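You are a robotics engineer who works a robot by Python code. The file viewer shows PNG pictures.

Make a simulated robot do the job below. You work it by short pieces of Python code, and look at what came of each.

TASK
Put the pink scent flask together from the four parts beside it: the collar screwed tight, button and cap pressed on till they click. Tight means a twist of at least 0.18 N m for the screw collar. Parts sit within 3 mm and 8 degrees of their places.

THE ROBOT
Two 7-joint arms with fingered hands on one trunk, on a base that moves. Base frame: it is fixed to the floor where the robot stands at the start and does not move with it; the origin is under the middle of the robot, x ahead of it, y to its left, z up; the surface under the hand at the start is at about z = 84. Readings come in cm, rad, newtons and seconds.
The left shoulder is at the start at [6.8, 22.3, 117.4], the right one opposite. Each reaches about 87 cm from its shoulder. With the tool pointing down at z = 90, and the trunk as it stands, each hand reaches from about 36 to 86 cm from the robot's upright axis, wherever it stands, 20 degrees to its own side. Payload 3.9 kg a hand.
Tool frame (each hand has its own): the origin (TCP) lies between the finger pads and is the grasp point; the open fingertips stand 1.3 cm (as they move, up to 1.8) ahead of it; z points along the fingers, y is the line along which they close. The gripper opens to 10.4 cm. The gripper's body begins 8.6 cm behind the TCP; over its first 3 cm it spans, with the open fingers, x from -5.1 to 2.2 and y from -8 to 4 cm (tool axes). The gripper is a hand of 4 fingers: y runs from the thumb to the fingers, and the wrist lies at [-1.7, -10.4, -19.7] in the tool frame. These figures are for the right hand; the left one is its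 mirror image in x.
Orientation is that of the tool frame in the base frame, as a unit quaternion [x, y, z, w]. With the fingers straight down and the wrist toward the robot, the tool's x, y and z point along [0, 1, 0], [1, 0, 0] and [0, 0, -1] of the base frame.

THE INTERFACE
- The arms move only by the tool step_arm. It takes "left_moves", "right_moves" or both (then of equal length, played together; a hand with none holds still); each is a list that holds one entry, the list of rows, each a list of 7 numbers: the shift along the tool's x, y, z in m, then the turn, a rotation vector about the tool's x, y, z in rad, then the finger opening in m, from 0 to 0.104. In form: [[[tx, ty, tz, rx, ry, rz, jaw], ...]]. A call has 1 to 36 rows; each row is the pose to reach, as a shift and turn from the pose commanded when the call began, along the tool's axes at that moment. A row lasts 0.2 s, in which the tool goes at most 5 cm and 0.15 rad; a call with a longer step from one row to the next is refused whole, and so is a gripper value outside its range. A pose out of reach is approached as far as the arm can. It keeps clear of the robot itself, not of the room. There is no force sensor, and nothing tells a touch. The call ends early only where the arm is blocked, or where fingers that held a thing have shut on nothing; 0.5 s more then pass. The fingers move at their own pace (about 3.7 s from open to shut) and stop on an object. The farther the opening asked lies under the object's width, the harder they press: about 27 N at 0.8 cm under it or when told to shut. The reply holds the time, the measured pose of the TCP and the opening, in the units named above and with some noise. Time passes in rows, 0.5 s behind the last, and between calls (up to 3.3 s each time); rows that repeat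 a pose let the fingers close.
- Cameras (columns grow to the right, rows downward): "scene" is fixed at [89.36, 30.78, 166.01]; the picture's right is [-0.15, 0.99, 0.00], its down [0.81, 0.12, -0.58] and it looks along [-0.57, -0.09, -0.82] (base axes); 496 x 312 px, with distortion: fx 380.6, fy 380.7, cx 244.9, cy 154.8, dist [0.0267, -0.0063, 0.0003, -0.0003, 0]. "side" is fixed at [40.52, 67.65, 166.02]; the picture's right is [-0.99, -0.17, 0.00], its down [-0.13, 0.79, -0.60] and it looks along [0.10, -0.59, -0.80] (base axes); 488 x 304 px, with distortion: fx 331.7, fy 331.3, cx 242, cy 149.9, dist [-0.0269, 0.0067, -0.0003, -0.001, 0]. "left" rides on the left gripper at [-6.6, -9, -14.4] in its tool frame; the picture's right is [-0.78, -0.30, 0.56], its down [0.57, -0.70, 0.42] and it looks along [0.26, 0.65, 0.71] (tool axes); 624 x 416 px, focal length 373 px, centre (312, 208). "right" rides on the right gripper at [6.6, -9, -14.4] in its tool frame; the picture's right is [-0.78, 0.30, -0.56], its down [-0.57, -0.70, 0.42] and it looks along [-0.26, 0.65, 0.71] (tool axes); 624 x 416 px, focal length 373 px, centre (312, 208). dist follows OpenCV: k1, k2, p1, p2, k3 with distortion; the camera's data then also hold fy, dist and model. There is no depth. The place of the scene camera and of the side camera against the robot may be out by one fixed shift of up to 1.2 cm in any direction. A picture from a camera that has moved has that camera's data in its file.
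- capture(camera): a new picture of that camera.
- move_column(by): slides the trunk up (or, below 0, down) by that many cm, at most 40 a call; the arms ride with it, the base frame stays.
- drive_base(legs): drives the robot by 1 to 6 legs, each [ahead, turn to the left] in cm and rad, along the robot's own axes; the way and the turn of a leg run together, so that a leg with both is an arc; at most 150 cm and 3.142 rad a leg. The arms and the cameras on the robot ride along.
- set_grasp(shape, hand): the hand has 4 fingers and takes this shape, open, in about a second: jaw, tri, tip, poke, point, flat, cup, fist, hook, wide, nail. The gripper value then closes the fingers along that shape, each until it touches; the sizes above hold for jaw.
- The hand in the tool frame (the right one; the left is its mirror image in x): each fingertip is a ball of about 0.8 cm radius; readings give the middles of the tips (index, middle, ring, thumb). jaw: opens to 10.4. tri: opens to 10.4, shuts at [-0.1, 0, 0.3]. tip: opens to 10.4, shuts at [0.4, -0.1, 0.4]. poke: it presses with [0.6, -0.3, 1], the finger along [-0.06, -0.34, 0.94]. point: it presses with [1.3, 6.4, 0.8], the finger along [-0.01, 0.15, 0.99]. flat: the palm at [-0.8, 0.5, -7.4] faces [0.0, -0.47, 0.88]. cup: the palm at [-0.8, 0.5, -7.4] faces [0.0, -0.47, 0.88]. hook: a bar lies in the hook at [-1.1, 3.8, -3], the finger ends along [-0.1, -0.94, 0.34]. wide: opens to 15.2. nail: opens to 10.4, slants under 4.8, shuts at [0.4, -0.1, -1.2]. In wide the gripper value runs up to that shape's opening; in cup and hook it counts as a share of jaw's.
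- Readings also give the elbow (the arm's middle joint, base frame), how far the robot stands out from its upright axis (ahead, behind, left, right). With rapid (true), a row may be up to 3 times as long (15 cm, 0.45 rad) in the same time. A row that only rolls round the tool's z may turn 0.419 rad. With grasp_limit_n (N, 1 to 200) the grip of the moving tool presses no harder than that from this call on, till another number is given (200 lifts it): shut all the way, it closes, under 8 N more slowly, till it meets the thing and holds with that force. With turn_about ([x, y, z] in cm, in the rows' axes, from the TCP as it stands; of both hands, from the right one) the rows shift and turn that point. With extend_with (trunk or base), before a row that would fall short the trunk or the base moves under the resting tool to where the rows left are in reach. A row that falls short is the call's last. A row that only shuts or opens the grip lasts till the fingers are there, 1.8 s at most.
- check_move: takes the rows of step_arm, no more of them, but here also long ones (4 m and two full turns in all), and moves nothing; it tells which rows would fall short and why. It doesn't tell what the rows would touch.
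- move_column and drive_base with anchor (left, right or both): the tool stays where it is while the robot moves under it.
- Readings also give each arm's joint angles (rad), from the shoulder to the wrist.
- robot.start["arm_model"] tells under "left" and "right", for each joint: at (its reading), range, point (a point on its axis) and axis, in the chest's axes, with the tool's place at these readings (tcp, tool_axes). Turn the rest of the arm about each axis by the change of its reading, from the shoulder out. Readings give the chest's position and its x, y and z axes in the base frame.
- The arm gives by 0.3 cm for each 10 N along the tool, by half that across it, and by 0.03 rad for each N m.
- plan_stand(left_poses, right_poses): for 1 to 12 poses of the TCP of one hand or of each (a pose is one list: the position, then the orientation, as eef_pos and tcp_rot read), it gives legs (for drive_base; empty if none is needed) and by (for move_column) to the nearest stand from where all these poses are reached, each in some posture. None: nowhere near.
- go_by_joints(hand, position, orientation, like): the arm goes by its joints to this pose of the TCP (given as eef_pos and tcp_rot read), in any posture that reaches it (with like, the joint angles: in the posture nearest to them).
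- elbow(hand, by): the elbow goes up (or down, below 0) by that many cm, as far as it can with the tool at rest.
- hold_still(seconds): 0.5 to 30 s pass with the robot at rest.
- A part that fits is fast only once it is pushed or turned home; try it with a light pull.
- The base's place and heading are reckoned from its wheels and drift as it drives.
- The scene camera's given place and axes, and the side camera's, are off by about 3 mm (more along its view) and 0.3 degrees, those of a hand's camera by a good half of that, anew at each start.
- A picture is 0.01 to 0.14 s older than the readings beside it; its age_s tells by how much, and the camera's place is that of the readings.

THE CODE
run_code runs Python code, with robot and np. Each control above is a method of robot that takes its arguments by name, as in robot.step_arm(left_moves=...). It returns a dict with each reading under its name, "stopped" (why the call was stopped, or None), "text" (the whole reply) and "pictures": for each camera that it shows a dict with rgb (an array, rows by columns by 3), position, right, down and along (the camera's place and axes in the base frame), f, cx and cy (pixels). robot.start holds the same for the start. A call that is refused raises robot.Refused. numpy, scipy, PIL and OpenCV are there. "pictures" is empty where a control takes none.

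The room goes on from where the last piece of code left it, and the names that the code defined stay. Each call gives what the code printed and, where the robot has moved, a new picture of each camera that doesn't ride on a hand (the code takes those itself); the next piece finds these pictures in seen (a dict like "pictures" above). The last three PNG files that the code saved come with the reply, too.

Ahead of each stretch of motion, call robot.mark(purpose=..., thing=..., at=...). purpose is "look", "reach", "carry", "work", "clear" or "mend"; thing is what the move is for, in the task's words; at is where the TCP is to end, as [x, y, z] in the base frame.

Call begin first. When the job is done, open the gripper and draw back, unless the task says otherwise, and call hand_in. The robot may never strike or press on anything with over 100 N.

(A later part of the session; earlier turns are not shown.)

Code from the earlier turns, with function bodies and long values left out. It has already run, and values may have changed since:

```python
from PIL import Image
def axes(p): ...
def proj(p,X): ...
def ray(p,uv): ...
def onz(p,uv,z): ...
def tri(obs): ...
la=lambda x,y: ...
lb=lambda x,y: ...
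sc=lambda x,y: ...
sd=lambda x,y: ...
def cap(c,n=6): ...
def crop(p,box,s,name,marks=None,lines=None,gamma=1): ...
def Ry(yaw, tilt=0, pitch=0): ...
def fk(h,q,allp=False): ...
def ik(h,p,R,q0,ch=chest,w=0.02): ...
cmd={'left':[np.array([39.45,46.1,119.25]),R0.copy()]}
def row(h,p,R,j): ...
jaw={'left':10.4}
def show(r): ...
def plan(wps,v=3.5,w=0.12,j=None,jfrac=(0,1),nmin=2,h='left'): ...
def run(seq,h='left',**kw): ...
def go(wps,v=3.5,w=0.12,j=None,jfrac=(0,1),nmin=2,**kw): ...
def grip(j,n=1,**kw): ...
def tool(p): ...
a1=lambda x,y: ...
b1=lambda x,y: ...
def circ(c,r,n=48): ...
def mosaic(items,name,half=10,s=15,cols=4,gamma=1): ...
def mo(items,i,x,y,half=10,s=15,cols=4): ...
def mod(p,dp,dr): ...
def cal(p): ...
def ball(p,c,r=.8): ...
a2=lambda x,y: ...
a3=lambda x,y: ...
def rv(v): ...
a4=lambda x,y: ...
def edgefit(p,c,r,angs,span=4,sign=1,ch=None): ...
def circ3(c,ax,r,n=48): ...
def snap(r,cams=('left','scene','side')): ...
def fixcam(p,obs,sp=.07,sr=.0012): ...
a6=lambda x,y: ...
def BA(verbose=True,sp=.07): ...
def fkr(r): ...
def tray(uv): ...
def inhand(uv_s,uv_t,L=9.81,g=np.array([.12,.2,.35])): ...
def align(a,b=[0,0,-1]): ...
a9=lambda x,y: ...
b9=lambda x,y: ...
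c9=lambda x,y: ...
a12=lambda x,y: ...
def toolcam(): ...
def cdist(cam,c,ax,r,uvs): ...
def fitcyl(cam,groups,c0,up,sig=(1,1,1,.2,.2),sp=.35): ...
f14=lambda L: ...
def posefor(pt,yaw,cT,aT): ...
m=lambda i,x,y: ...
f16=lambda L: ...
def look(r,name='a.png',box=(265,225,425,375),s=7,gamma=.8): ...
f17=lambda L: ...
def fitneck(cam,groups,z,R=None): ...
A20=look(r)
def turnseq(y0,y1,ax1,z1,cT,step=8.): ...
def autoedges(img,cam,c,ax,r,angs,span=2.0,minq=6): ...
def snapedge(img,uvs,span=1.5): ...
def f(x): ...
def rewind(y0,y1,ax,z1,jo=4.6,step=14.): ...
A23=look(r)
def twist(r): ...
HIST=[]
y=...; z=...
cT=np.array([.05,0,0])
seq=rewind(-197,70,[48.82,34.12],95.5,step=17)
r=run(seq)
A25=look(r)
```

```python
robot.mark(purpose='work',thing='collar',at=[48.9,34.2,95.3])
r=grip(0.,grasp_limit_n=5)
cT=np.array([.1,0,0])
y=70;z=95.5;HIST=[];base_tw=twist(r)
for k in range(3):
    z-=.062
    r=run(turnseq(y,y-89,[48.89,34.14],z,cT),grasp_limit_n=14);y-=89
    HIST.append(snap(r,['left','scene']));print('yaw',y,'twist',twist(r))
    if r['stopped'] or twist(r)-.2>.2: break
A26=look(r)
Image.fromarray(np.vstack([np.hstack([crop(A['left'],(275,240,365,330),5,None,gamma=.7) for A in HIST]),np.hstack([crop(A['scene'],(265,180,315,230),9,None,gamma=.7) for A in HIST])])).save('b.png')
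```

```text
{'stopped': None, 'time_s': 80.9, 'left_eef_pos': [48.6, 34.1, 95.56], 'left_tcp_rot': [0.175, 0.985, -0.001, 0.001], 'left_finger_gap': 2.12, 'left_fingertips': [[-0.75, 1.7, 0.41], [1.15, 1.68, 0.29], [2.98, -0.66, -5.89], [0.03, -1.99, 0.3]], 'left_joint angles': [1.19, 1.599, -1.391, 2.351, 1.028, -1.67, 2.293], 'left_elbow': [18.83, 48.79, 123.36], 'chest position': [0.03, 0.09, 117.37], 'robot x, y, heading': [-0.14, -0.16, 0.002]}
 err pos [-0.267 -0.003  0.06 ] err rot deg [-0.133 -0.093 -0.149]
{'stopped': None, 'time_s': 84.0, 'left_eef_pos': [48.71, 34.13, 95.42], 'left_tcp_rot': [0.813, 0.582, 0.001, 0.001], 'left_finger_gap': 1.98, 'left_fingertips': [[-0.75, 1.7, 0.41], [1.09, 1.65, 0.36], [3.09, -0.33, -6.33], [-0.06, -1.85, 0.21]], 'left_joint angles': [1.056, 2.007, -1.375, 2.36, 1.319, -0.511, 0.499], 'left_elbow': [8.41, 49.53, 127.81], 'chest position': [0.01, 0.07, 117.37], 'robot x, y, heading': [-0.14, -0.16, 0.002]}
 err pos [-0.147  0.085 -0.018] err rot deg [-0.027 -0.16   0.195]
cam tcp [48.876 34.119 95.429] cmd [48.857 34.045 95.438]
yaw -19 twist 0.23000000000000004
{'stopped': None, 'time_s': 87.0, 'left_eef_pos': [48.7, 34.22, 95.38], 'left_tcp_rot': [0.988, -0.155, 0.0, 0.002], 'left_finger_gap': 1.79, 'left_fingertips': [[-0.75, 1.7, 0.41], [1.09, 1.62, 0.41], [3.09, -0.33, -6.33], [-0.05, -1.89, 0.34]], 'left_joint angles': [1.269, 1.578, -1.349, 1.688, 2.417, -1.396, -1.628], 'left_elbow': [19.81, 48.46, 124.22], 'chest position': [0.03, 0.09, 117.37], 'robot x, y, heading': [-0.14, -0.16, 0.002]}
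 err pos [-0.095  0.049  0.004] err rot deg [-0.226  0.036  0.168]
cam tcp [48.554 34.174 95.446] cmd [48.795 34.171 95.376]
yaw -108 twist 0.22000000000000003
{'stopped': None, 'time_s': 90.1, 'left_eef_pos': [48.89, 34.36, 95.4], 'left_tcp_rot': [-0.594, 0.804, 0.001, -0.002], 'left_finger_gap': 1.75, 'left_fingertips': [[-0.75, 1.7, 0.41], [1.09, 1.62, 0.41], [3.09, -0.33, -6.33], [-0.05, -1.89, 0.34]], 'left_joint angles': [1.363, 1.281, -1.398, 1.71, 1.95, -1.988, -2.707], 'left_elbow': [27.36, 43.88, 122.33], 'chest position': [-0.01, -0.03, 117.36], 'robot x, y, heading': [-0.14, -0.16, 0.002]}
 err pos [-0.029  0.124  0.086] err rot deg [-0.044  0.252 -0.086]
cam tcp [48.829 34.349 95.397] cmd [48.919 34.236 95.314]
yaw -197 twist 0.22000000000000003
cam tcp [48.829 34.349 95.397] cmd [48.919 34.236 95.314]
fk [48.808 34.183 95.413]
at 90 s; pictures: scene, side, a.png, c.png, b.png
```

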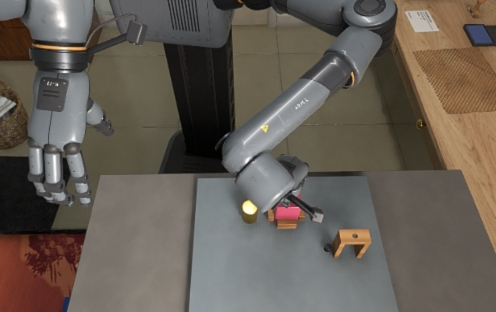

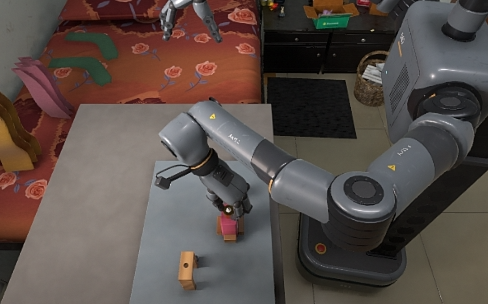

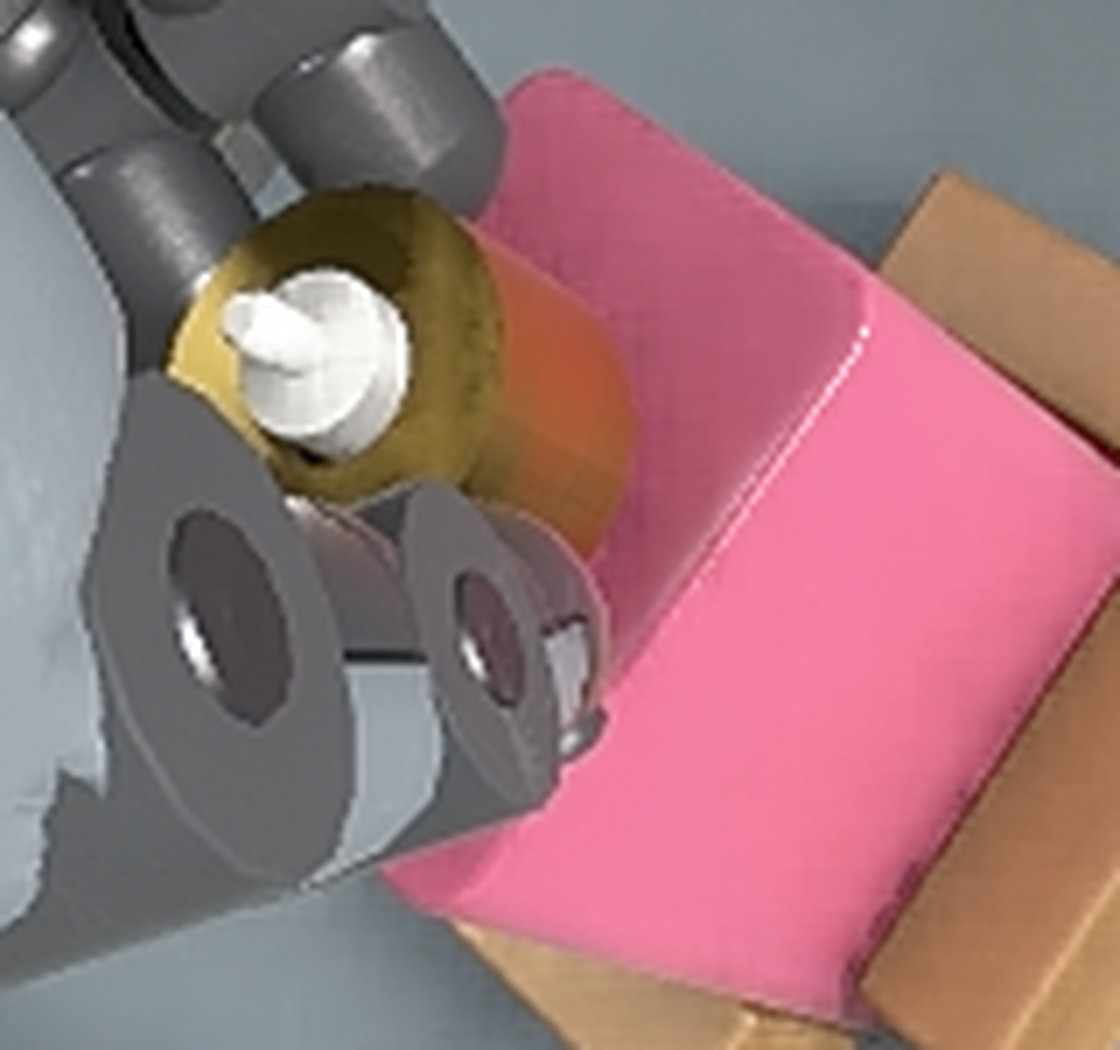

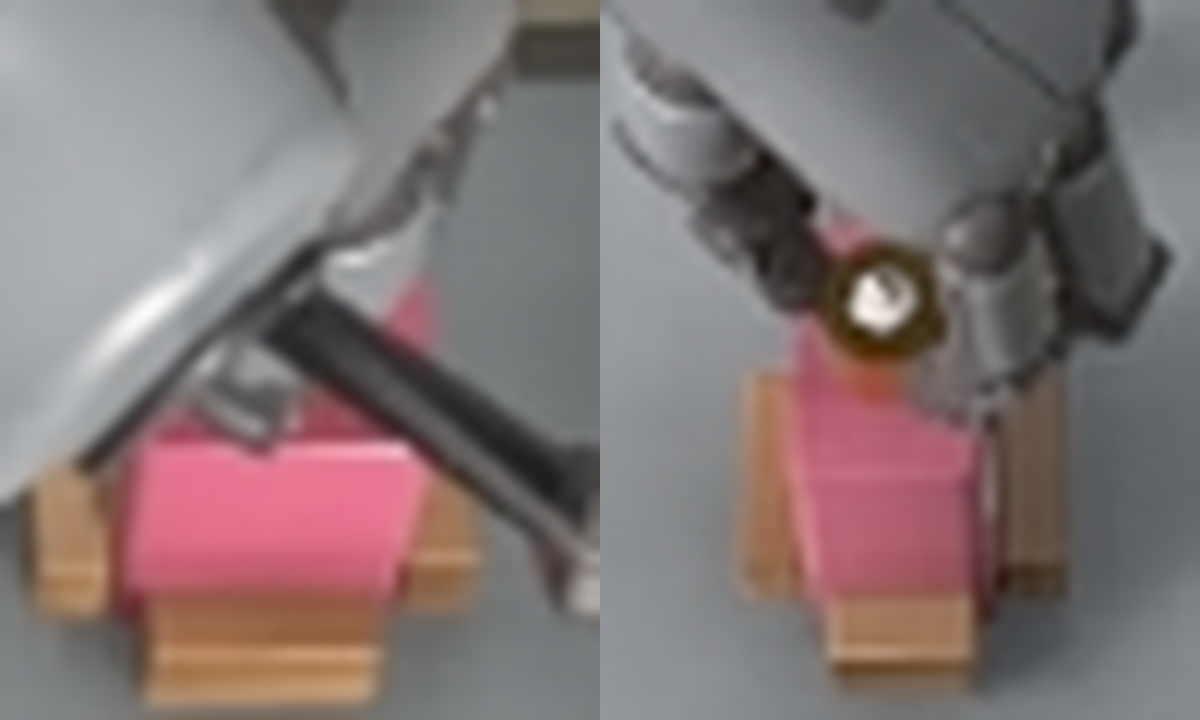

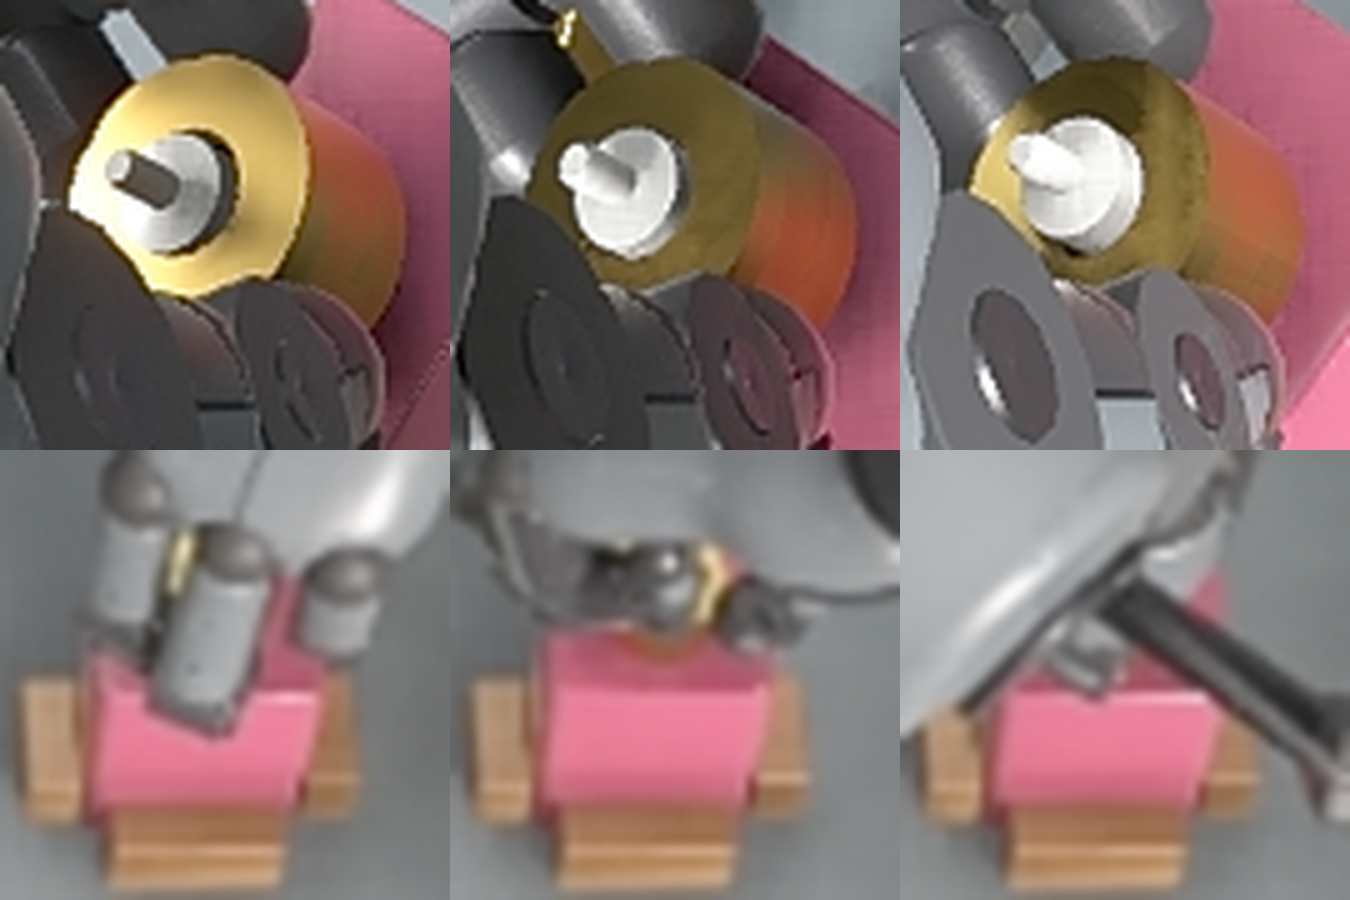

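```python
cT=np.array([.05,0,0])
seq=rewind(-197,55,[48.85,34.12],95.4,step=17)
robot.mark(purpose='reach',thing='collar',at=[float(v) for v in seq[-1][0]])
seq+=[(seq[-1][0],seq[-1][1],0.)]
r=run(seq,grasp_limit_n=5)
robot.mark(purpose='work',thing='collar',at=[48.9,34.2,95.3])
cT=np.array([.1,0,0])
y=55;z=95.4;HIST=[snap(r,['left','scene'])];base_tw=twist(r);print('twist',base_tw)
z-=.05
r=run(turnseq(y,y-90,[48.89,34.14],z,cT),grasp_limit_n=14);y-=90
A27=look(r);HIST.append(A27);print('yaw',y,'twist',twist(r))
def hist():
    Image.fromarray(np.vstack([np.hstack([crop(A['left'],(275,240,365,330),5,None,gamma=.7) for A in HIST[-3:]]),np.hstack([crop(A['scene'],(265,180,315,230),9,None,gamma=.7) for A in HIST[-3:]])])).save('b.png')
hist()
```

```text
{'stopped': None, 'time_s': 97.0, 'left_eef_pos': [48.72, 34.18, 95.43], 'left_tcp_rot': [0.302, 0.953, -0.001, 0.0], 'left_finger_gap': 2.08, 'left_fingertips': [[-0.8, 1.66, 0.42], [1.05, 1.49, 0.36], [3.05, -0.72, -5.77], [0.07, -2.19, 0.36]], 'left_joint angles': [1.21, 1.705, -1.466, 2.41, 0.913, -1.473, 2.077], 'left_elbow': [16.36, 49.23, 124.44], 'chest position': [-0.0, 0.1, 117.29], 'robot x, y, heading': [-0.14, -0.16, 0.002]}
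 err pos [-0.171  0.089  0.03 ] err rot deg [-0.109  0.034 -0.166]
cam tcp [48.802 34.295 95.305] cmd [48.891 34.091 95.4  ]
twist 0.05499999999999999
{'stopped': None, 'time_s': 100.1, 'left_eef_pos': [48.78, 34.11, 95.41], 'left_tcp_rot': [0.887, 0.462, 0.001, 0.0], 'left_finger_gap': 1.79, 'left_fingertips': [[-0.79, 1.56, 0.46], [1.08, 1.44, 0.32], [3.05, -0.47, -6.44], [-0.05, -2.09, 0.27]], 'left_joint angles': [1.173, 1.97, -1.412, 2.257, 1.803, -0.559, -0.145], 'left_elbow': [9.09, 49.76, 127.5], 'chest position': [-0.02, 0.06, 117.29], 'robot x, y, heading': [-0.14, -0.16, 0.002]}
 err pos [-0.053  0.052  0.06 ] err rot deg [ 0.053 -0.102  0.026]
cam tcp [48.831 34.105 95.486] cmd [48.833 34.058 95.35 ]
fk [48.724 34.194 95.414]
yaw -35 twist 0.195
at 100 s; pictures: scene, side, a.png, c.png, b.png
```

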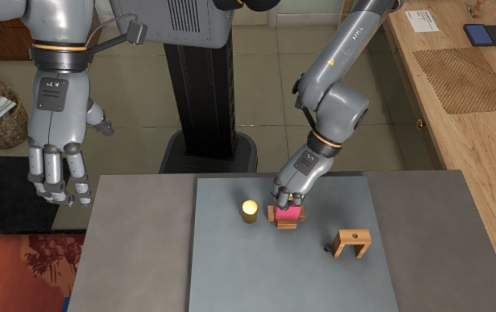

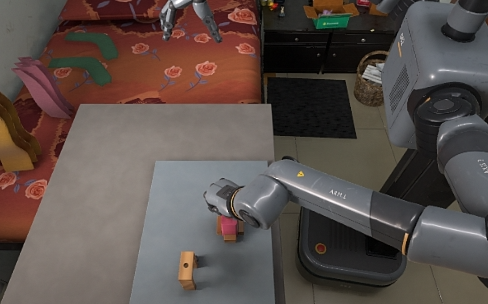

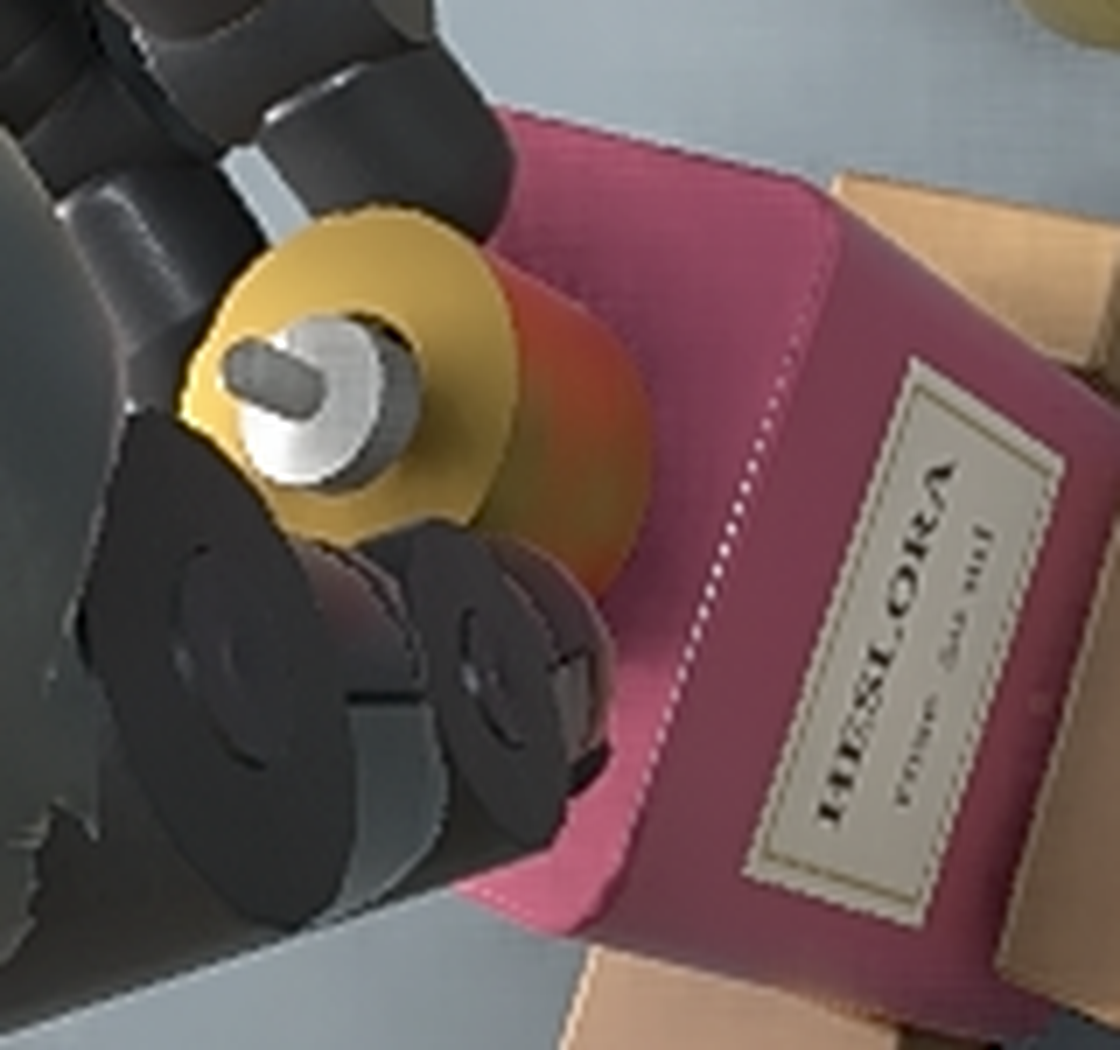

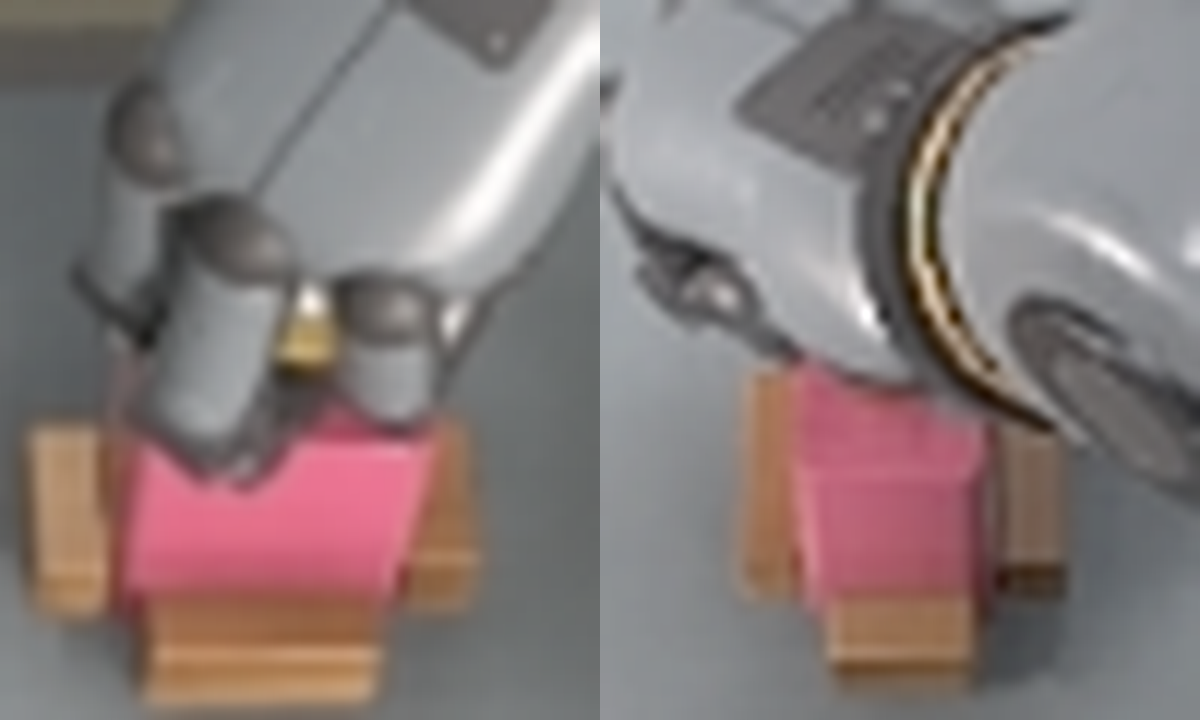

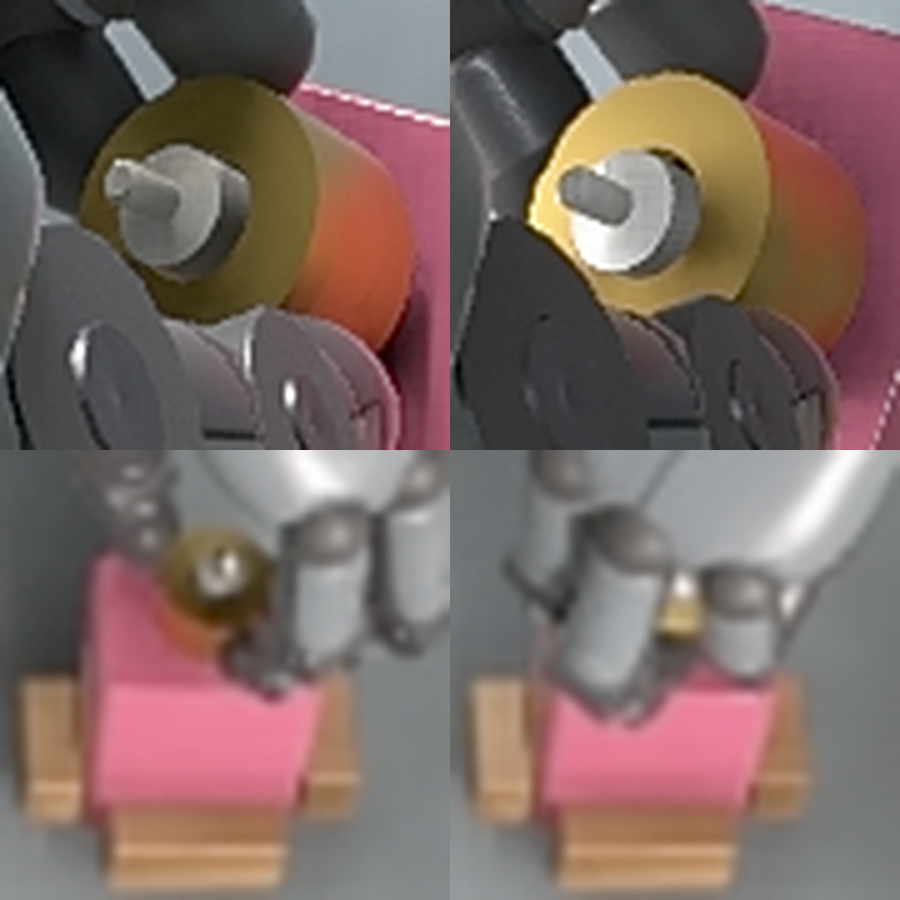

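```python
for k in range(2):
    z-=.04
    r=run(turnseq(y,y-70,[48.89,34.14],z,cT));y-=70
    HIST.append(snap(r,['left','scene']));print('yaw',y,'twist',twist(r))
    if r['stopped'] or twist(r)-.2>.12: break
A28=look(r);hist()
```

```text
{'stopped': None, 'time_s': 102.6, 'left_eef_pos': [48.71, 34.07, 95.36], 'left_tcp_rot': [0.991, -0.133, 0.001, 0.002], 'left_finger_gap': 1.74, 'left_fingertips': [[-0.79, 1.56, 0.46], [1.08, 1.44, 0.32], [3.05, -0.47, -6.44], [-0.03, -2.01, 0.31]], 'left_joint angles': [1.278, 1.588, -1.367, 1.696, 2.423, -1.363, -1.602], 'left_elbow': [19.73, 48.31, 124.32], 'chest position': [-0.01, -0.02, 117.19], 'robot x, y, heading': [-0.14, -0.16, 0.002]}
 err pos [-0.083 -0.096  0.05 ] err rot deg [-0.242 -0.084 -0.288]
cam tcp [48.753 34.192 95.278] cmd [48.793 34.166 95.31 ]
yaw -105 twist 0.17500000000000002
{'stopped': None, 'time_s': 104.9, 'left_eef_pos': [48.68, 34.31, 95.31], 'left_tcp_rot': [0.736, -0.677, -0.001, 0.003], 'left_finger_gap': 1.74, 'left_fingertips': [[-0.79, 1.56, 0.46], [1.08, 1.44, 0.32], [3.05, -0.47, -6.44], [0.09, -2.08, 0.35]], 'left_joint angles': [1.347, 1.3, -1.377, 1.613, 2.112, -1.923, -2.436], 'left_elbow': [26.81, 44.99, 122.56], 'chest position': [0.02, -0.0, 117.24], 'robot x, y, heading': [-0.14, -0.16, 0.002]}
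 err pos [-0.201  0.07   0.04 ] err rot deg [-0.176  0.317 -0.218]
cam tcp [48.715 34.241 95.228] cmd [48.881 34.24  95.27 ]
yaw -175 twist 0.05500000000000002
cam tcp [48.715 34.241 95.228] cmd [48.881 34.24  95.27 ]
fk [48.668 34.194 95.182]
at 105 s; pictures: scene, side, a.png, c.png, b.png
```

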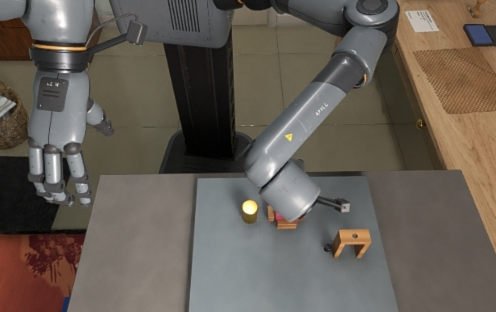

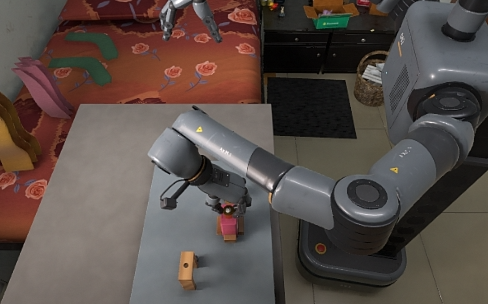

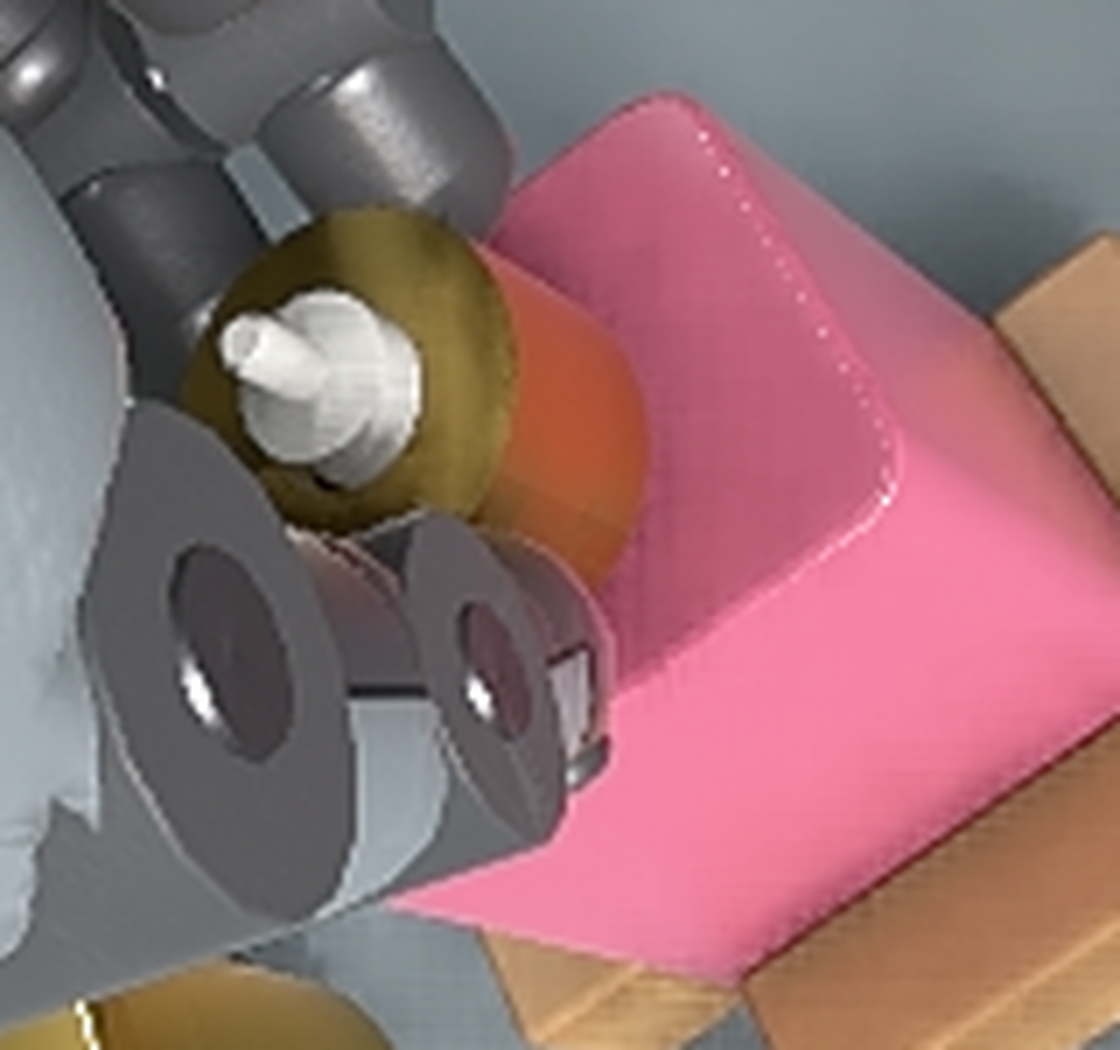

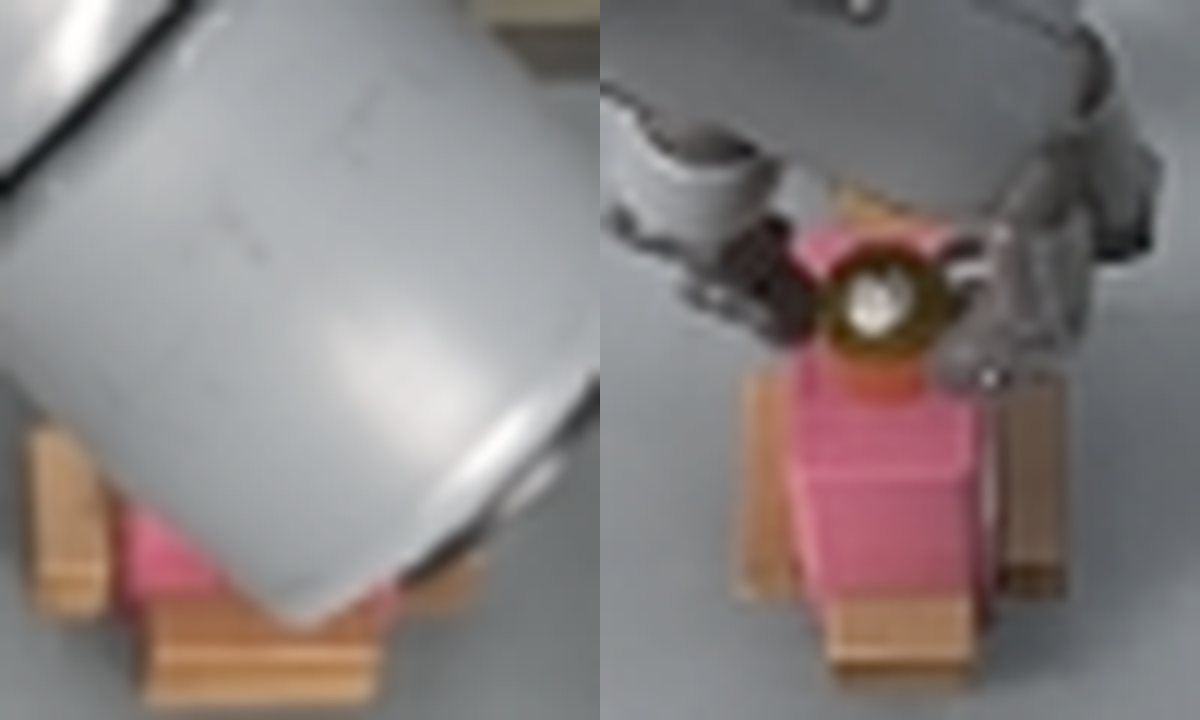

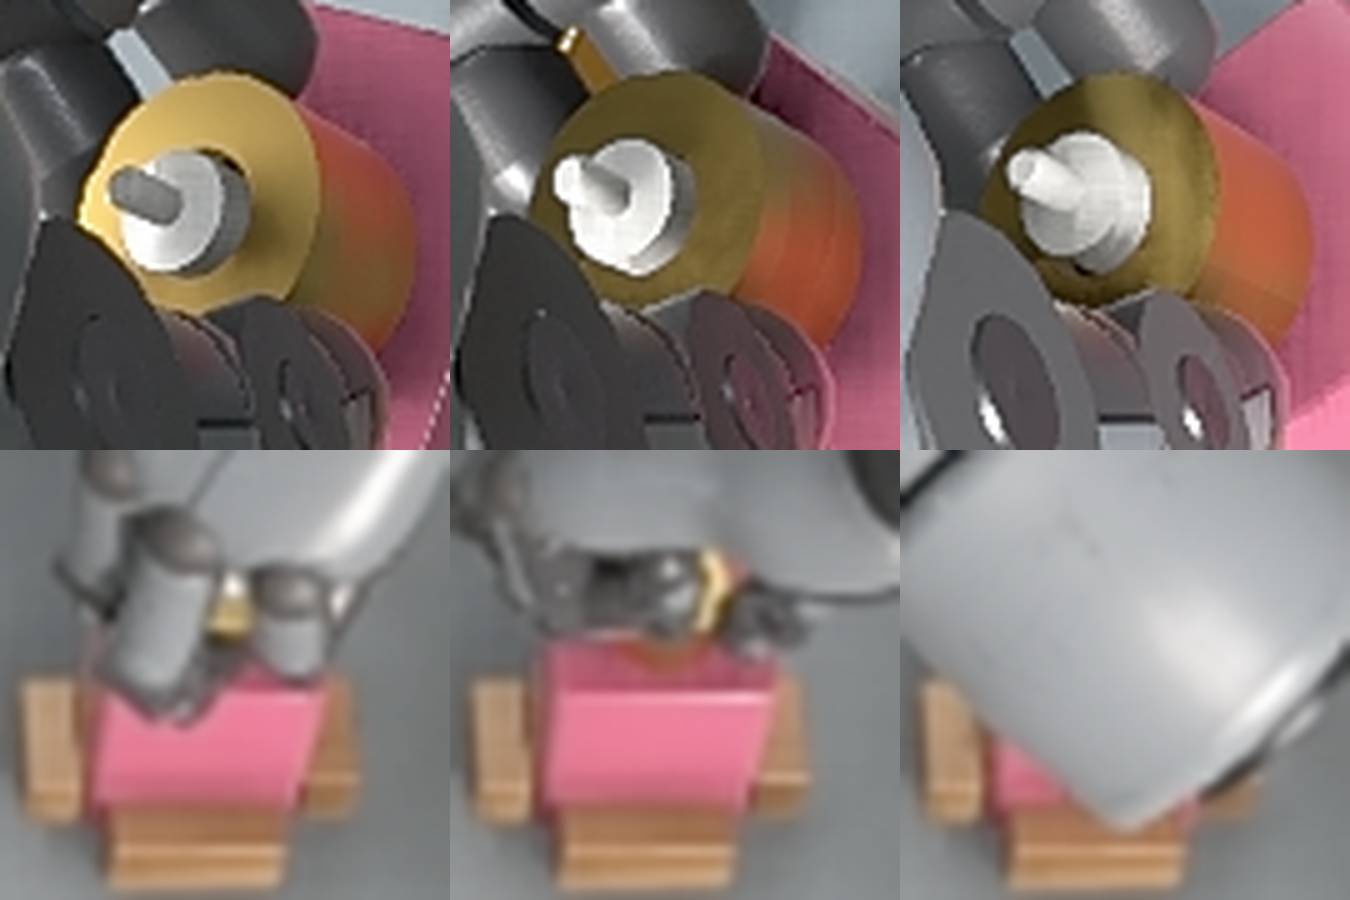

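```python
z-=.02
seq=turnseq(y,y-35,[48.89,34.14],z,cT,step=6)
print(robot.check_move(left_moves=[[[float(x) for x in row('left',*s)] for s in seq]])['text'])
r=run(seq);y-=35
A29=look(r);HIST.append(A29);print('yaw',y,'twist',twist(r));hist()
```

```text
every row is in reach
left fingertips at the last pose, as now bent (base frame): [[47.9, 35.6, 94.9], [47.1, 33.9, 94.9], [47.8, 31.4, 101.7], [50.7, 33.1, 95.0]]
{'stopped': None, 'time_s': 106.8, 'left_eef_pos': [48.92, 34.21, 95.36], 'left_tcp_rot': [-0.501, 0.865, 0.001, -0.002], 'left_finger_gap': 1.78, 'left_fingertips': [[-0.79, 1.56, 0.46], [1.08, 1.44, 0.32], [3.05, -0.47, -6.44], [0.09, -2.08, 0.35]], 'left_joint angles': [1.408, 1.292, -1.466, 1.789, 1.857, -1.976, -2.88], 'left_elbow': [27.21, 44.14, 123.02], 'chest position': [-0.01, 0.06, 117.27], 'robot x, y, heading': [-0.14, -0.16, 0.002]}
 err pos [-0.02  -0.017  0.11 ] err rot deg [-0.015  0.256  0.158]
cam tcp [48.793 34.316 95.222] cmd [48.94  34.227 95.25 ]
fk [48.856 34.328 95.235]
yaw -210 twist 0.05500000000000002
at 107 s; pictures: scene, side, a.png, c.png, b.png
```

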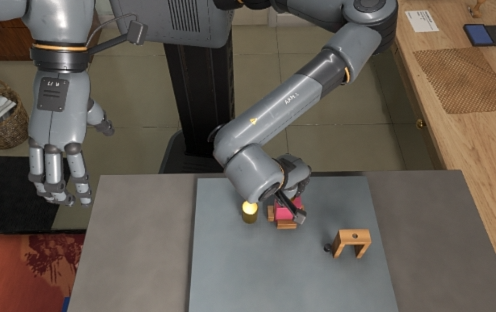

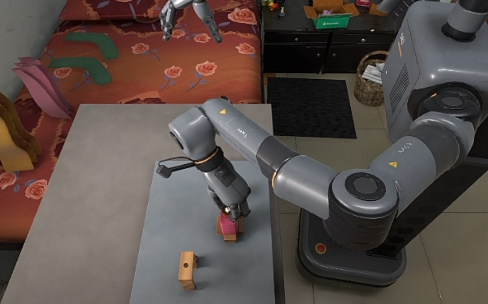

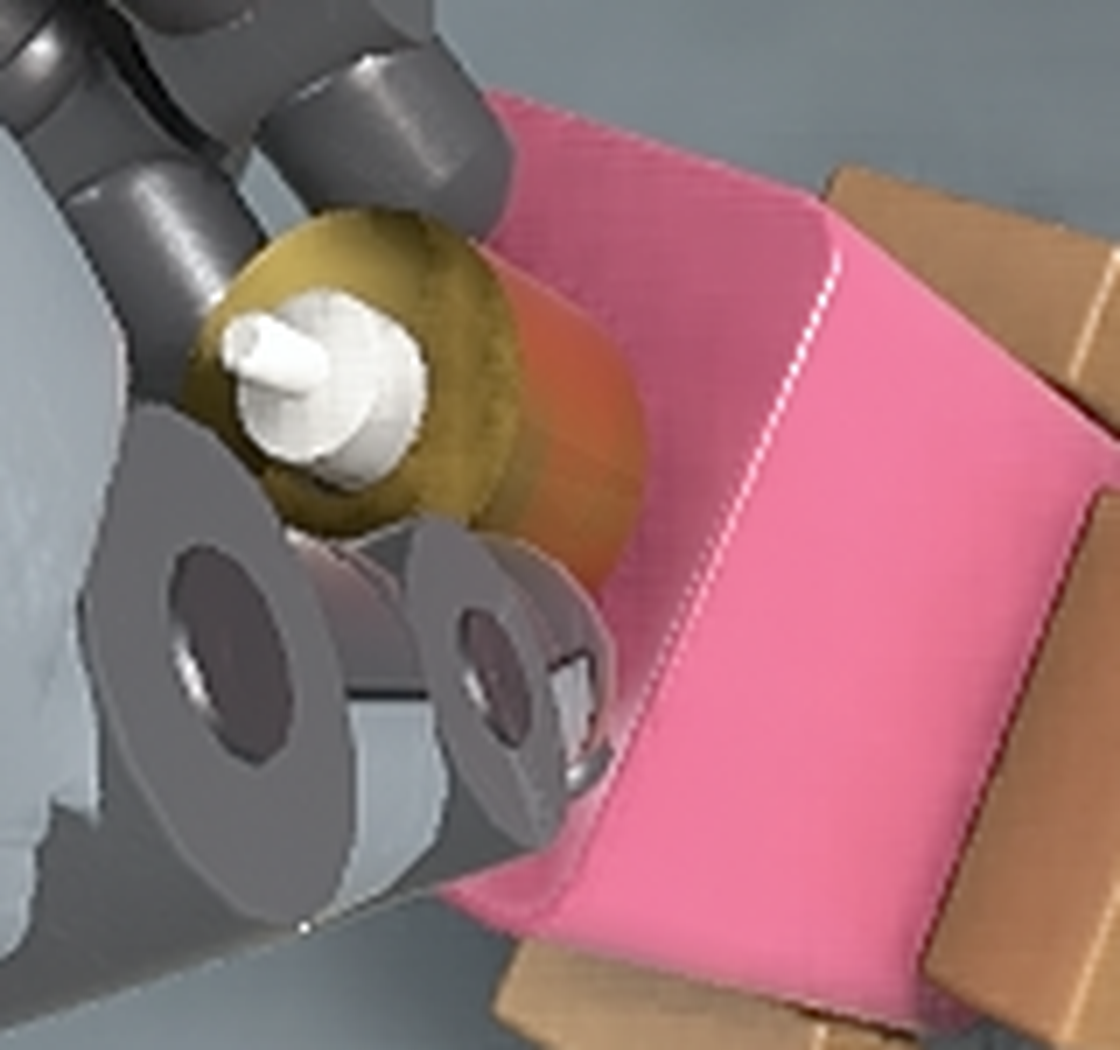

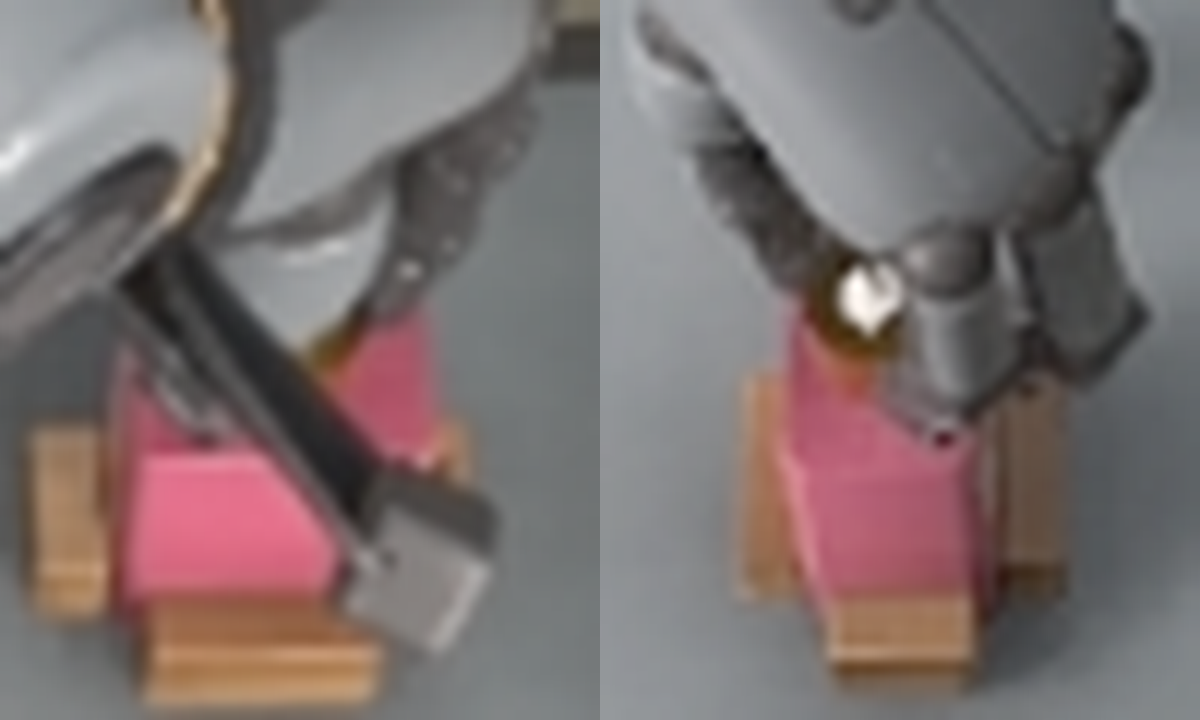

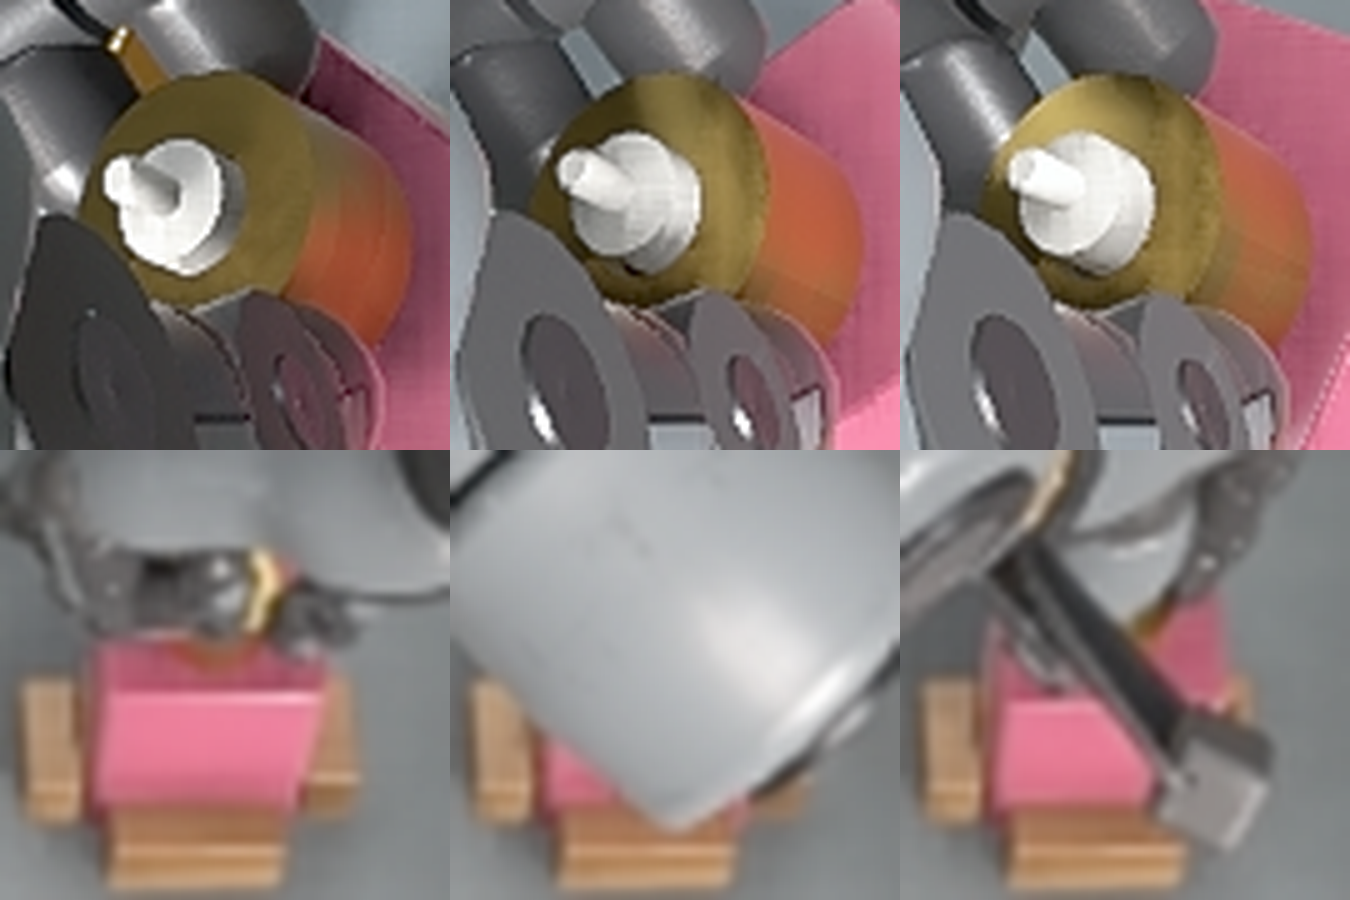

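```python
cT=np.array([.05,0,0])
seq=rewind(-210,-50,[48.88,34.11],95.3,step=17)
robot.mark(purpose='reach',thing='collar',at=[float(v) for v in seq[-1][0]])
seq+=[(seq[-1][0],seq[-1][1],0.)]
r=run(seq,grasp_limit_n=5)
robot.mark(purpose='work',thing='collar',at=[48.9,34.2,95.2])
cT=np.array([.1,0,0])
y=-50;z=95.3;HIST=[snap(r,['left','scene'])];base_tw=twist(r);print('twist',base_tw)
z-=.04
r=run(turnseq(y,y-65,[48.88,34.13],z,cT),grasp_limit_n=14);y-=65
A30=look(r);HIST.append(A30);print('yaw',y,'twist',twist(r));hist()
```

```text
{'stopped': None, 'time_s': 112.5, 'left_eef_pos': [48.59, 33.88, 95.3], 'left_tcp_rot': [0.941, 0.34, -0.002, 0.003], 'left_finger_gap': 1.65, 'left_fingertips': [[-0.79, 1.35, 0.53], [1.08, 1.44, 0.32], [2.98, -0.74, -5.76], [-0.02, -2.38, 0.31]], 'left_joint angles': [1.285, 1.904, -1.477, 2.124, 2.147, -0.693, -0.646], 'left_elbow': [10.78, 49.45, 127.29], 'chest position': [0.0, 0.02, 117.29], 'robot x, y, heading': [-0.14, -0.16, 0.002]}
 err pos [-0.252 -0.198  0.   ] err rot deg [-0.401  0.098 -0.269]
cam tcp [48.751 33.789 95.243] cmd [48.842 34.078 95.3  ]
twist 0.165
{'stopped': None, 'time_s': 115.0, 'left_eef_pos': [48.73, 34.03, 95.42], 'left_tcp_rot': [0.976, -0.217, 0.001, 0.0], 'left_finger_gap': 1.64, 'left_fingertips': [[-0.79, 1.35, 0.53], [1.12, 1.13, 0.34], [2.94, -0.4, -6.43], [-0.12, -2.24, 0.3]], 'left_joint angles': [1.333, 1.532, -1.424, 1.648, 2.416, -1.457, -1.731], 'left_elbow': [20.85, 47.69, 124.49], 'chest position': [-0.02, 0.02, 117.3], 'robot x, y, heading': [-0.14, -0.16, 0.002]}
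 err pos [-0.059 -0.142  0.16 ] err rot deg [-0.025 -0.112 -0.07 ]
cam tcp [48.76  34.056 95.174] cmd [48.789 34.172 95.26 ]
fk [48.623 34.094 95.114]
yaw -115 twist 0.28500000000000003
at 115 s; pictures: scene, side, a.png, c.png, b.png
```

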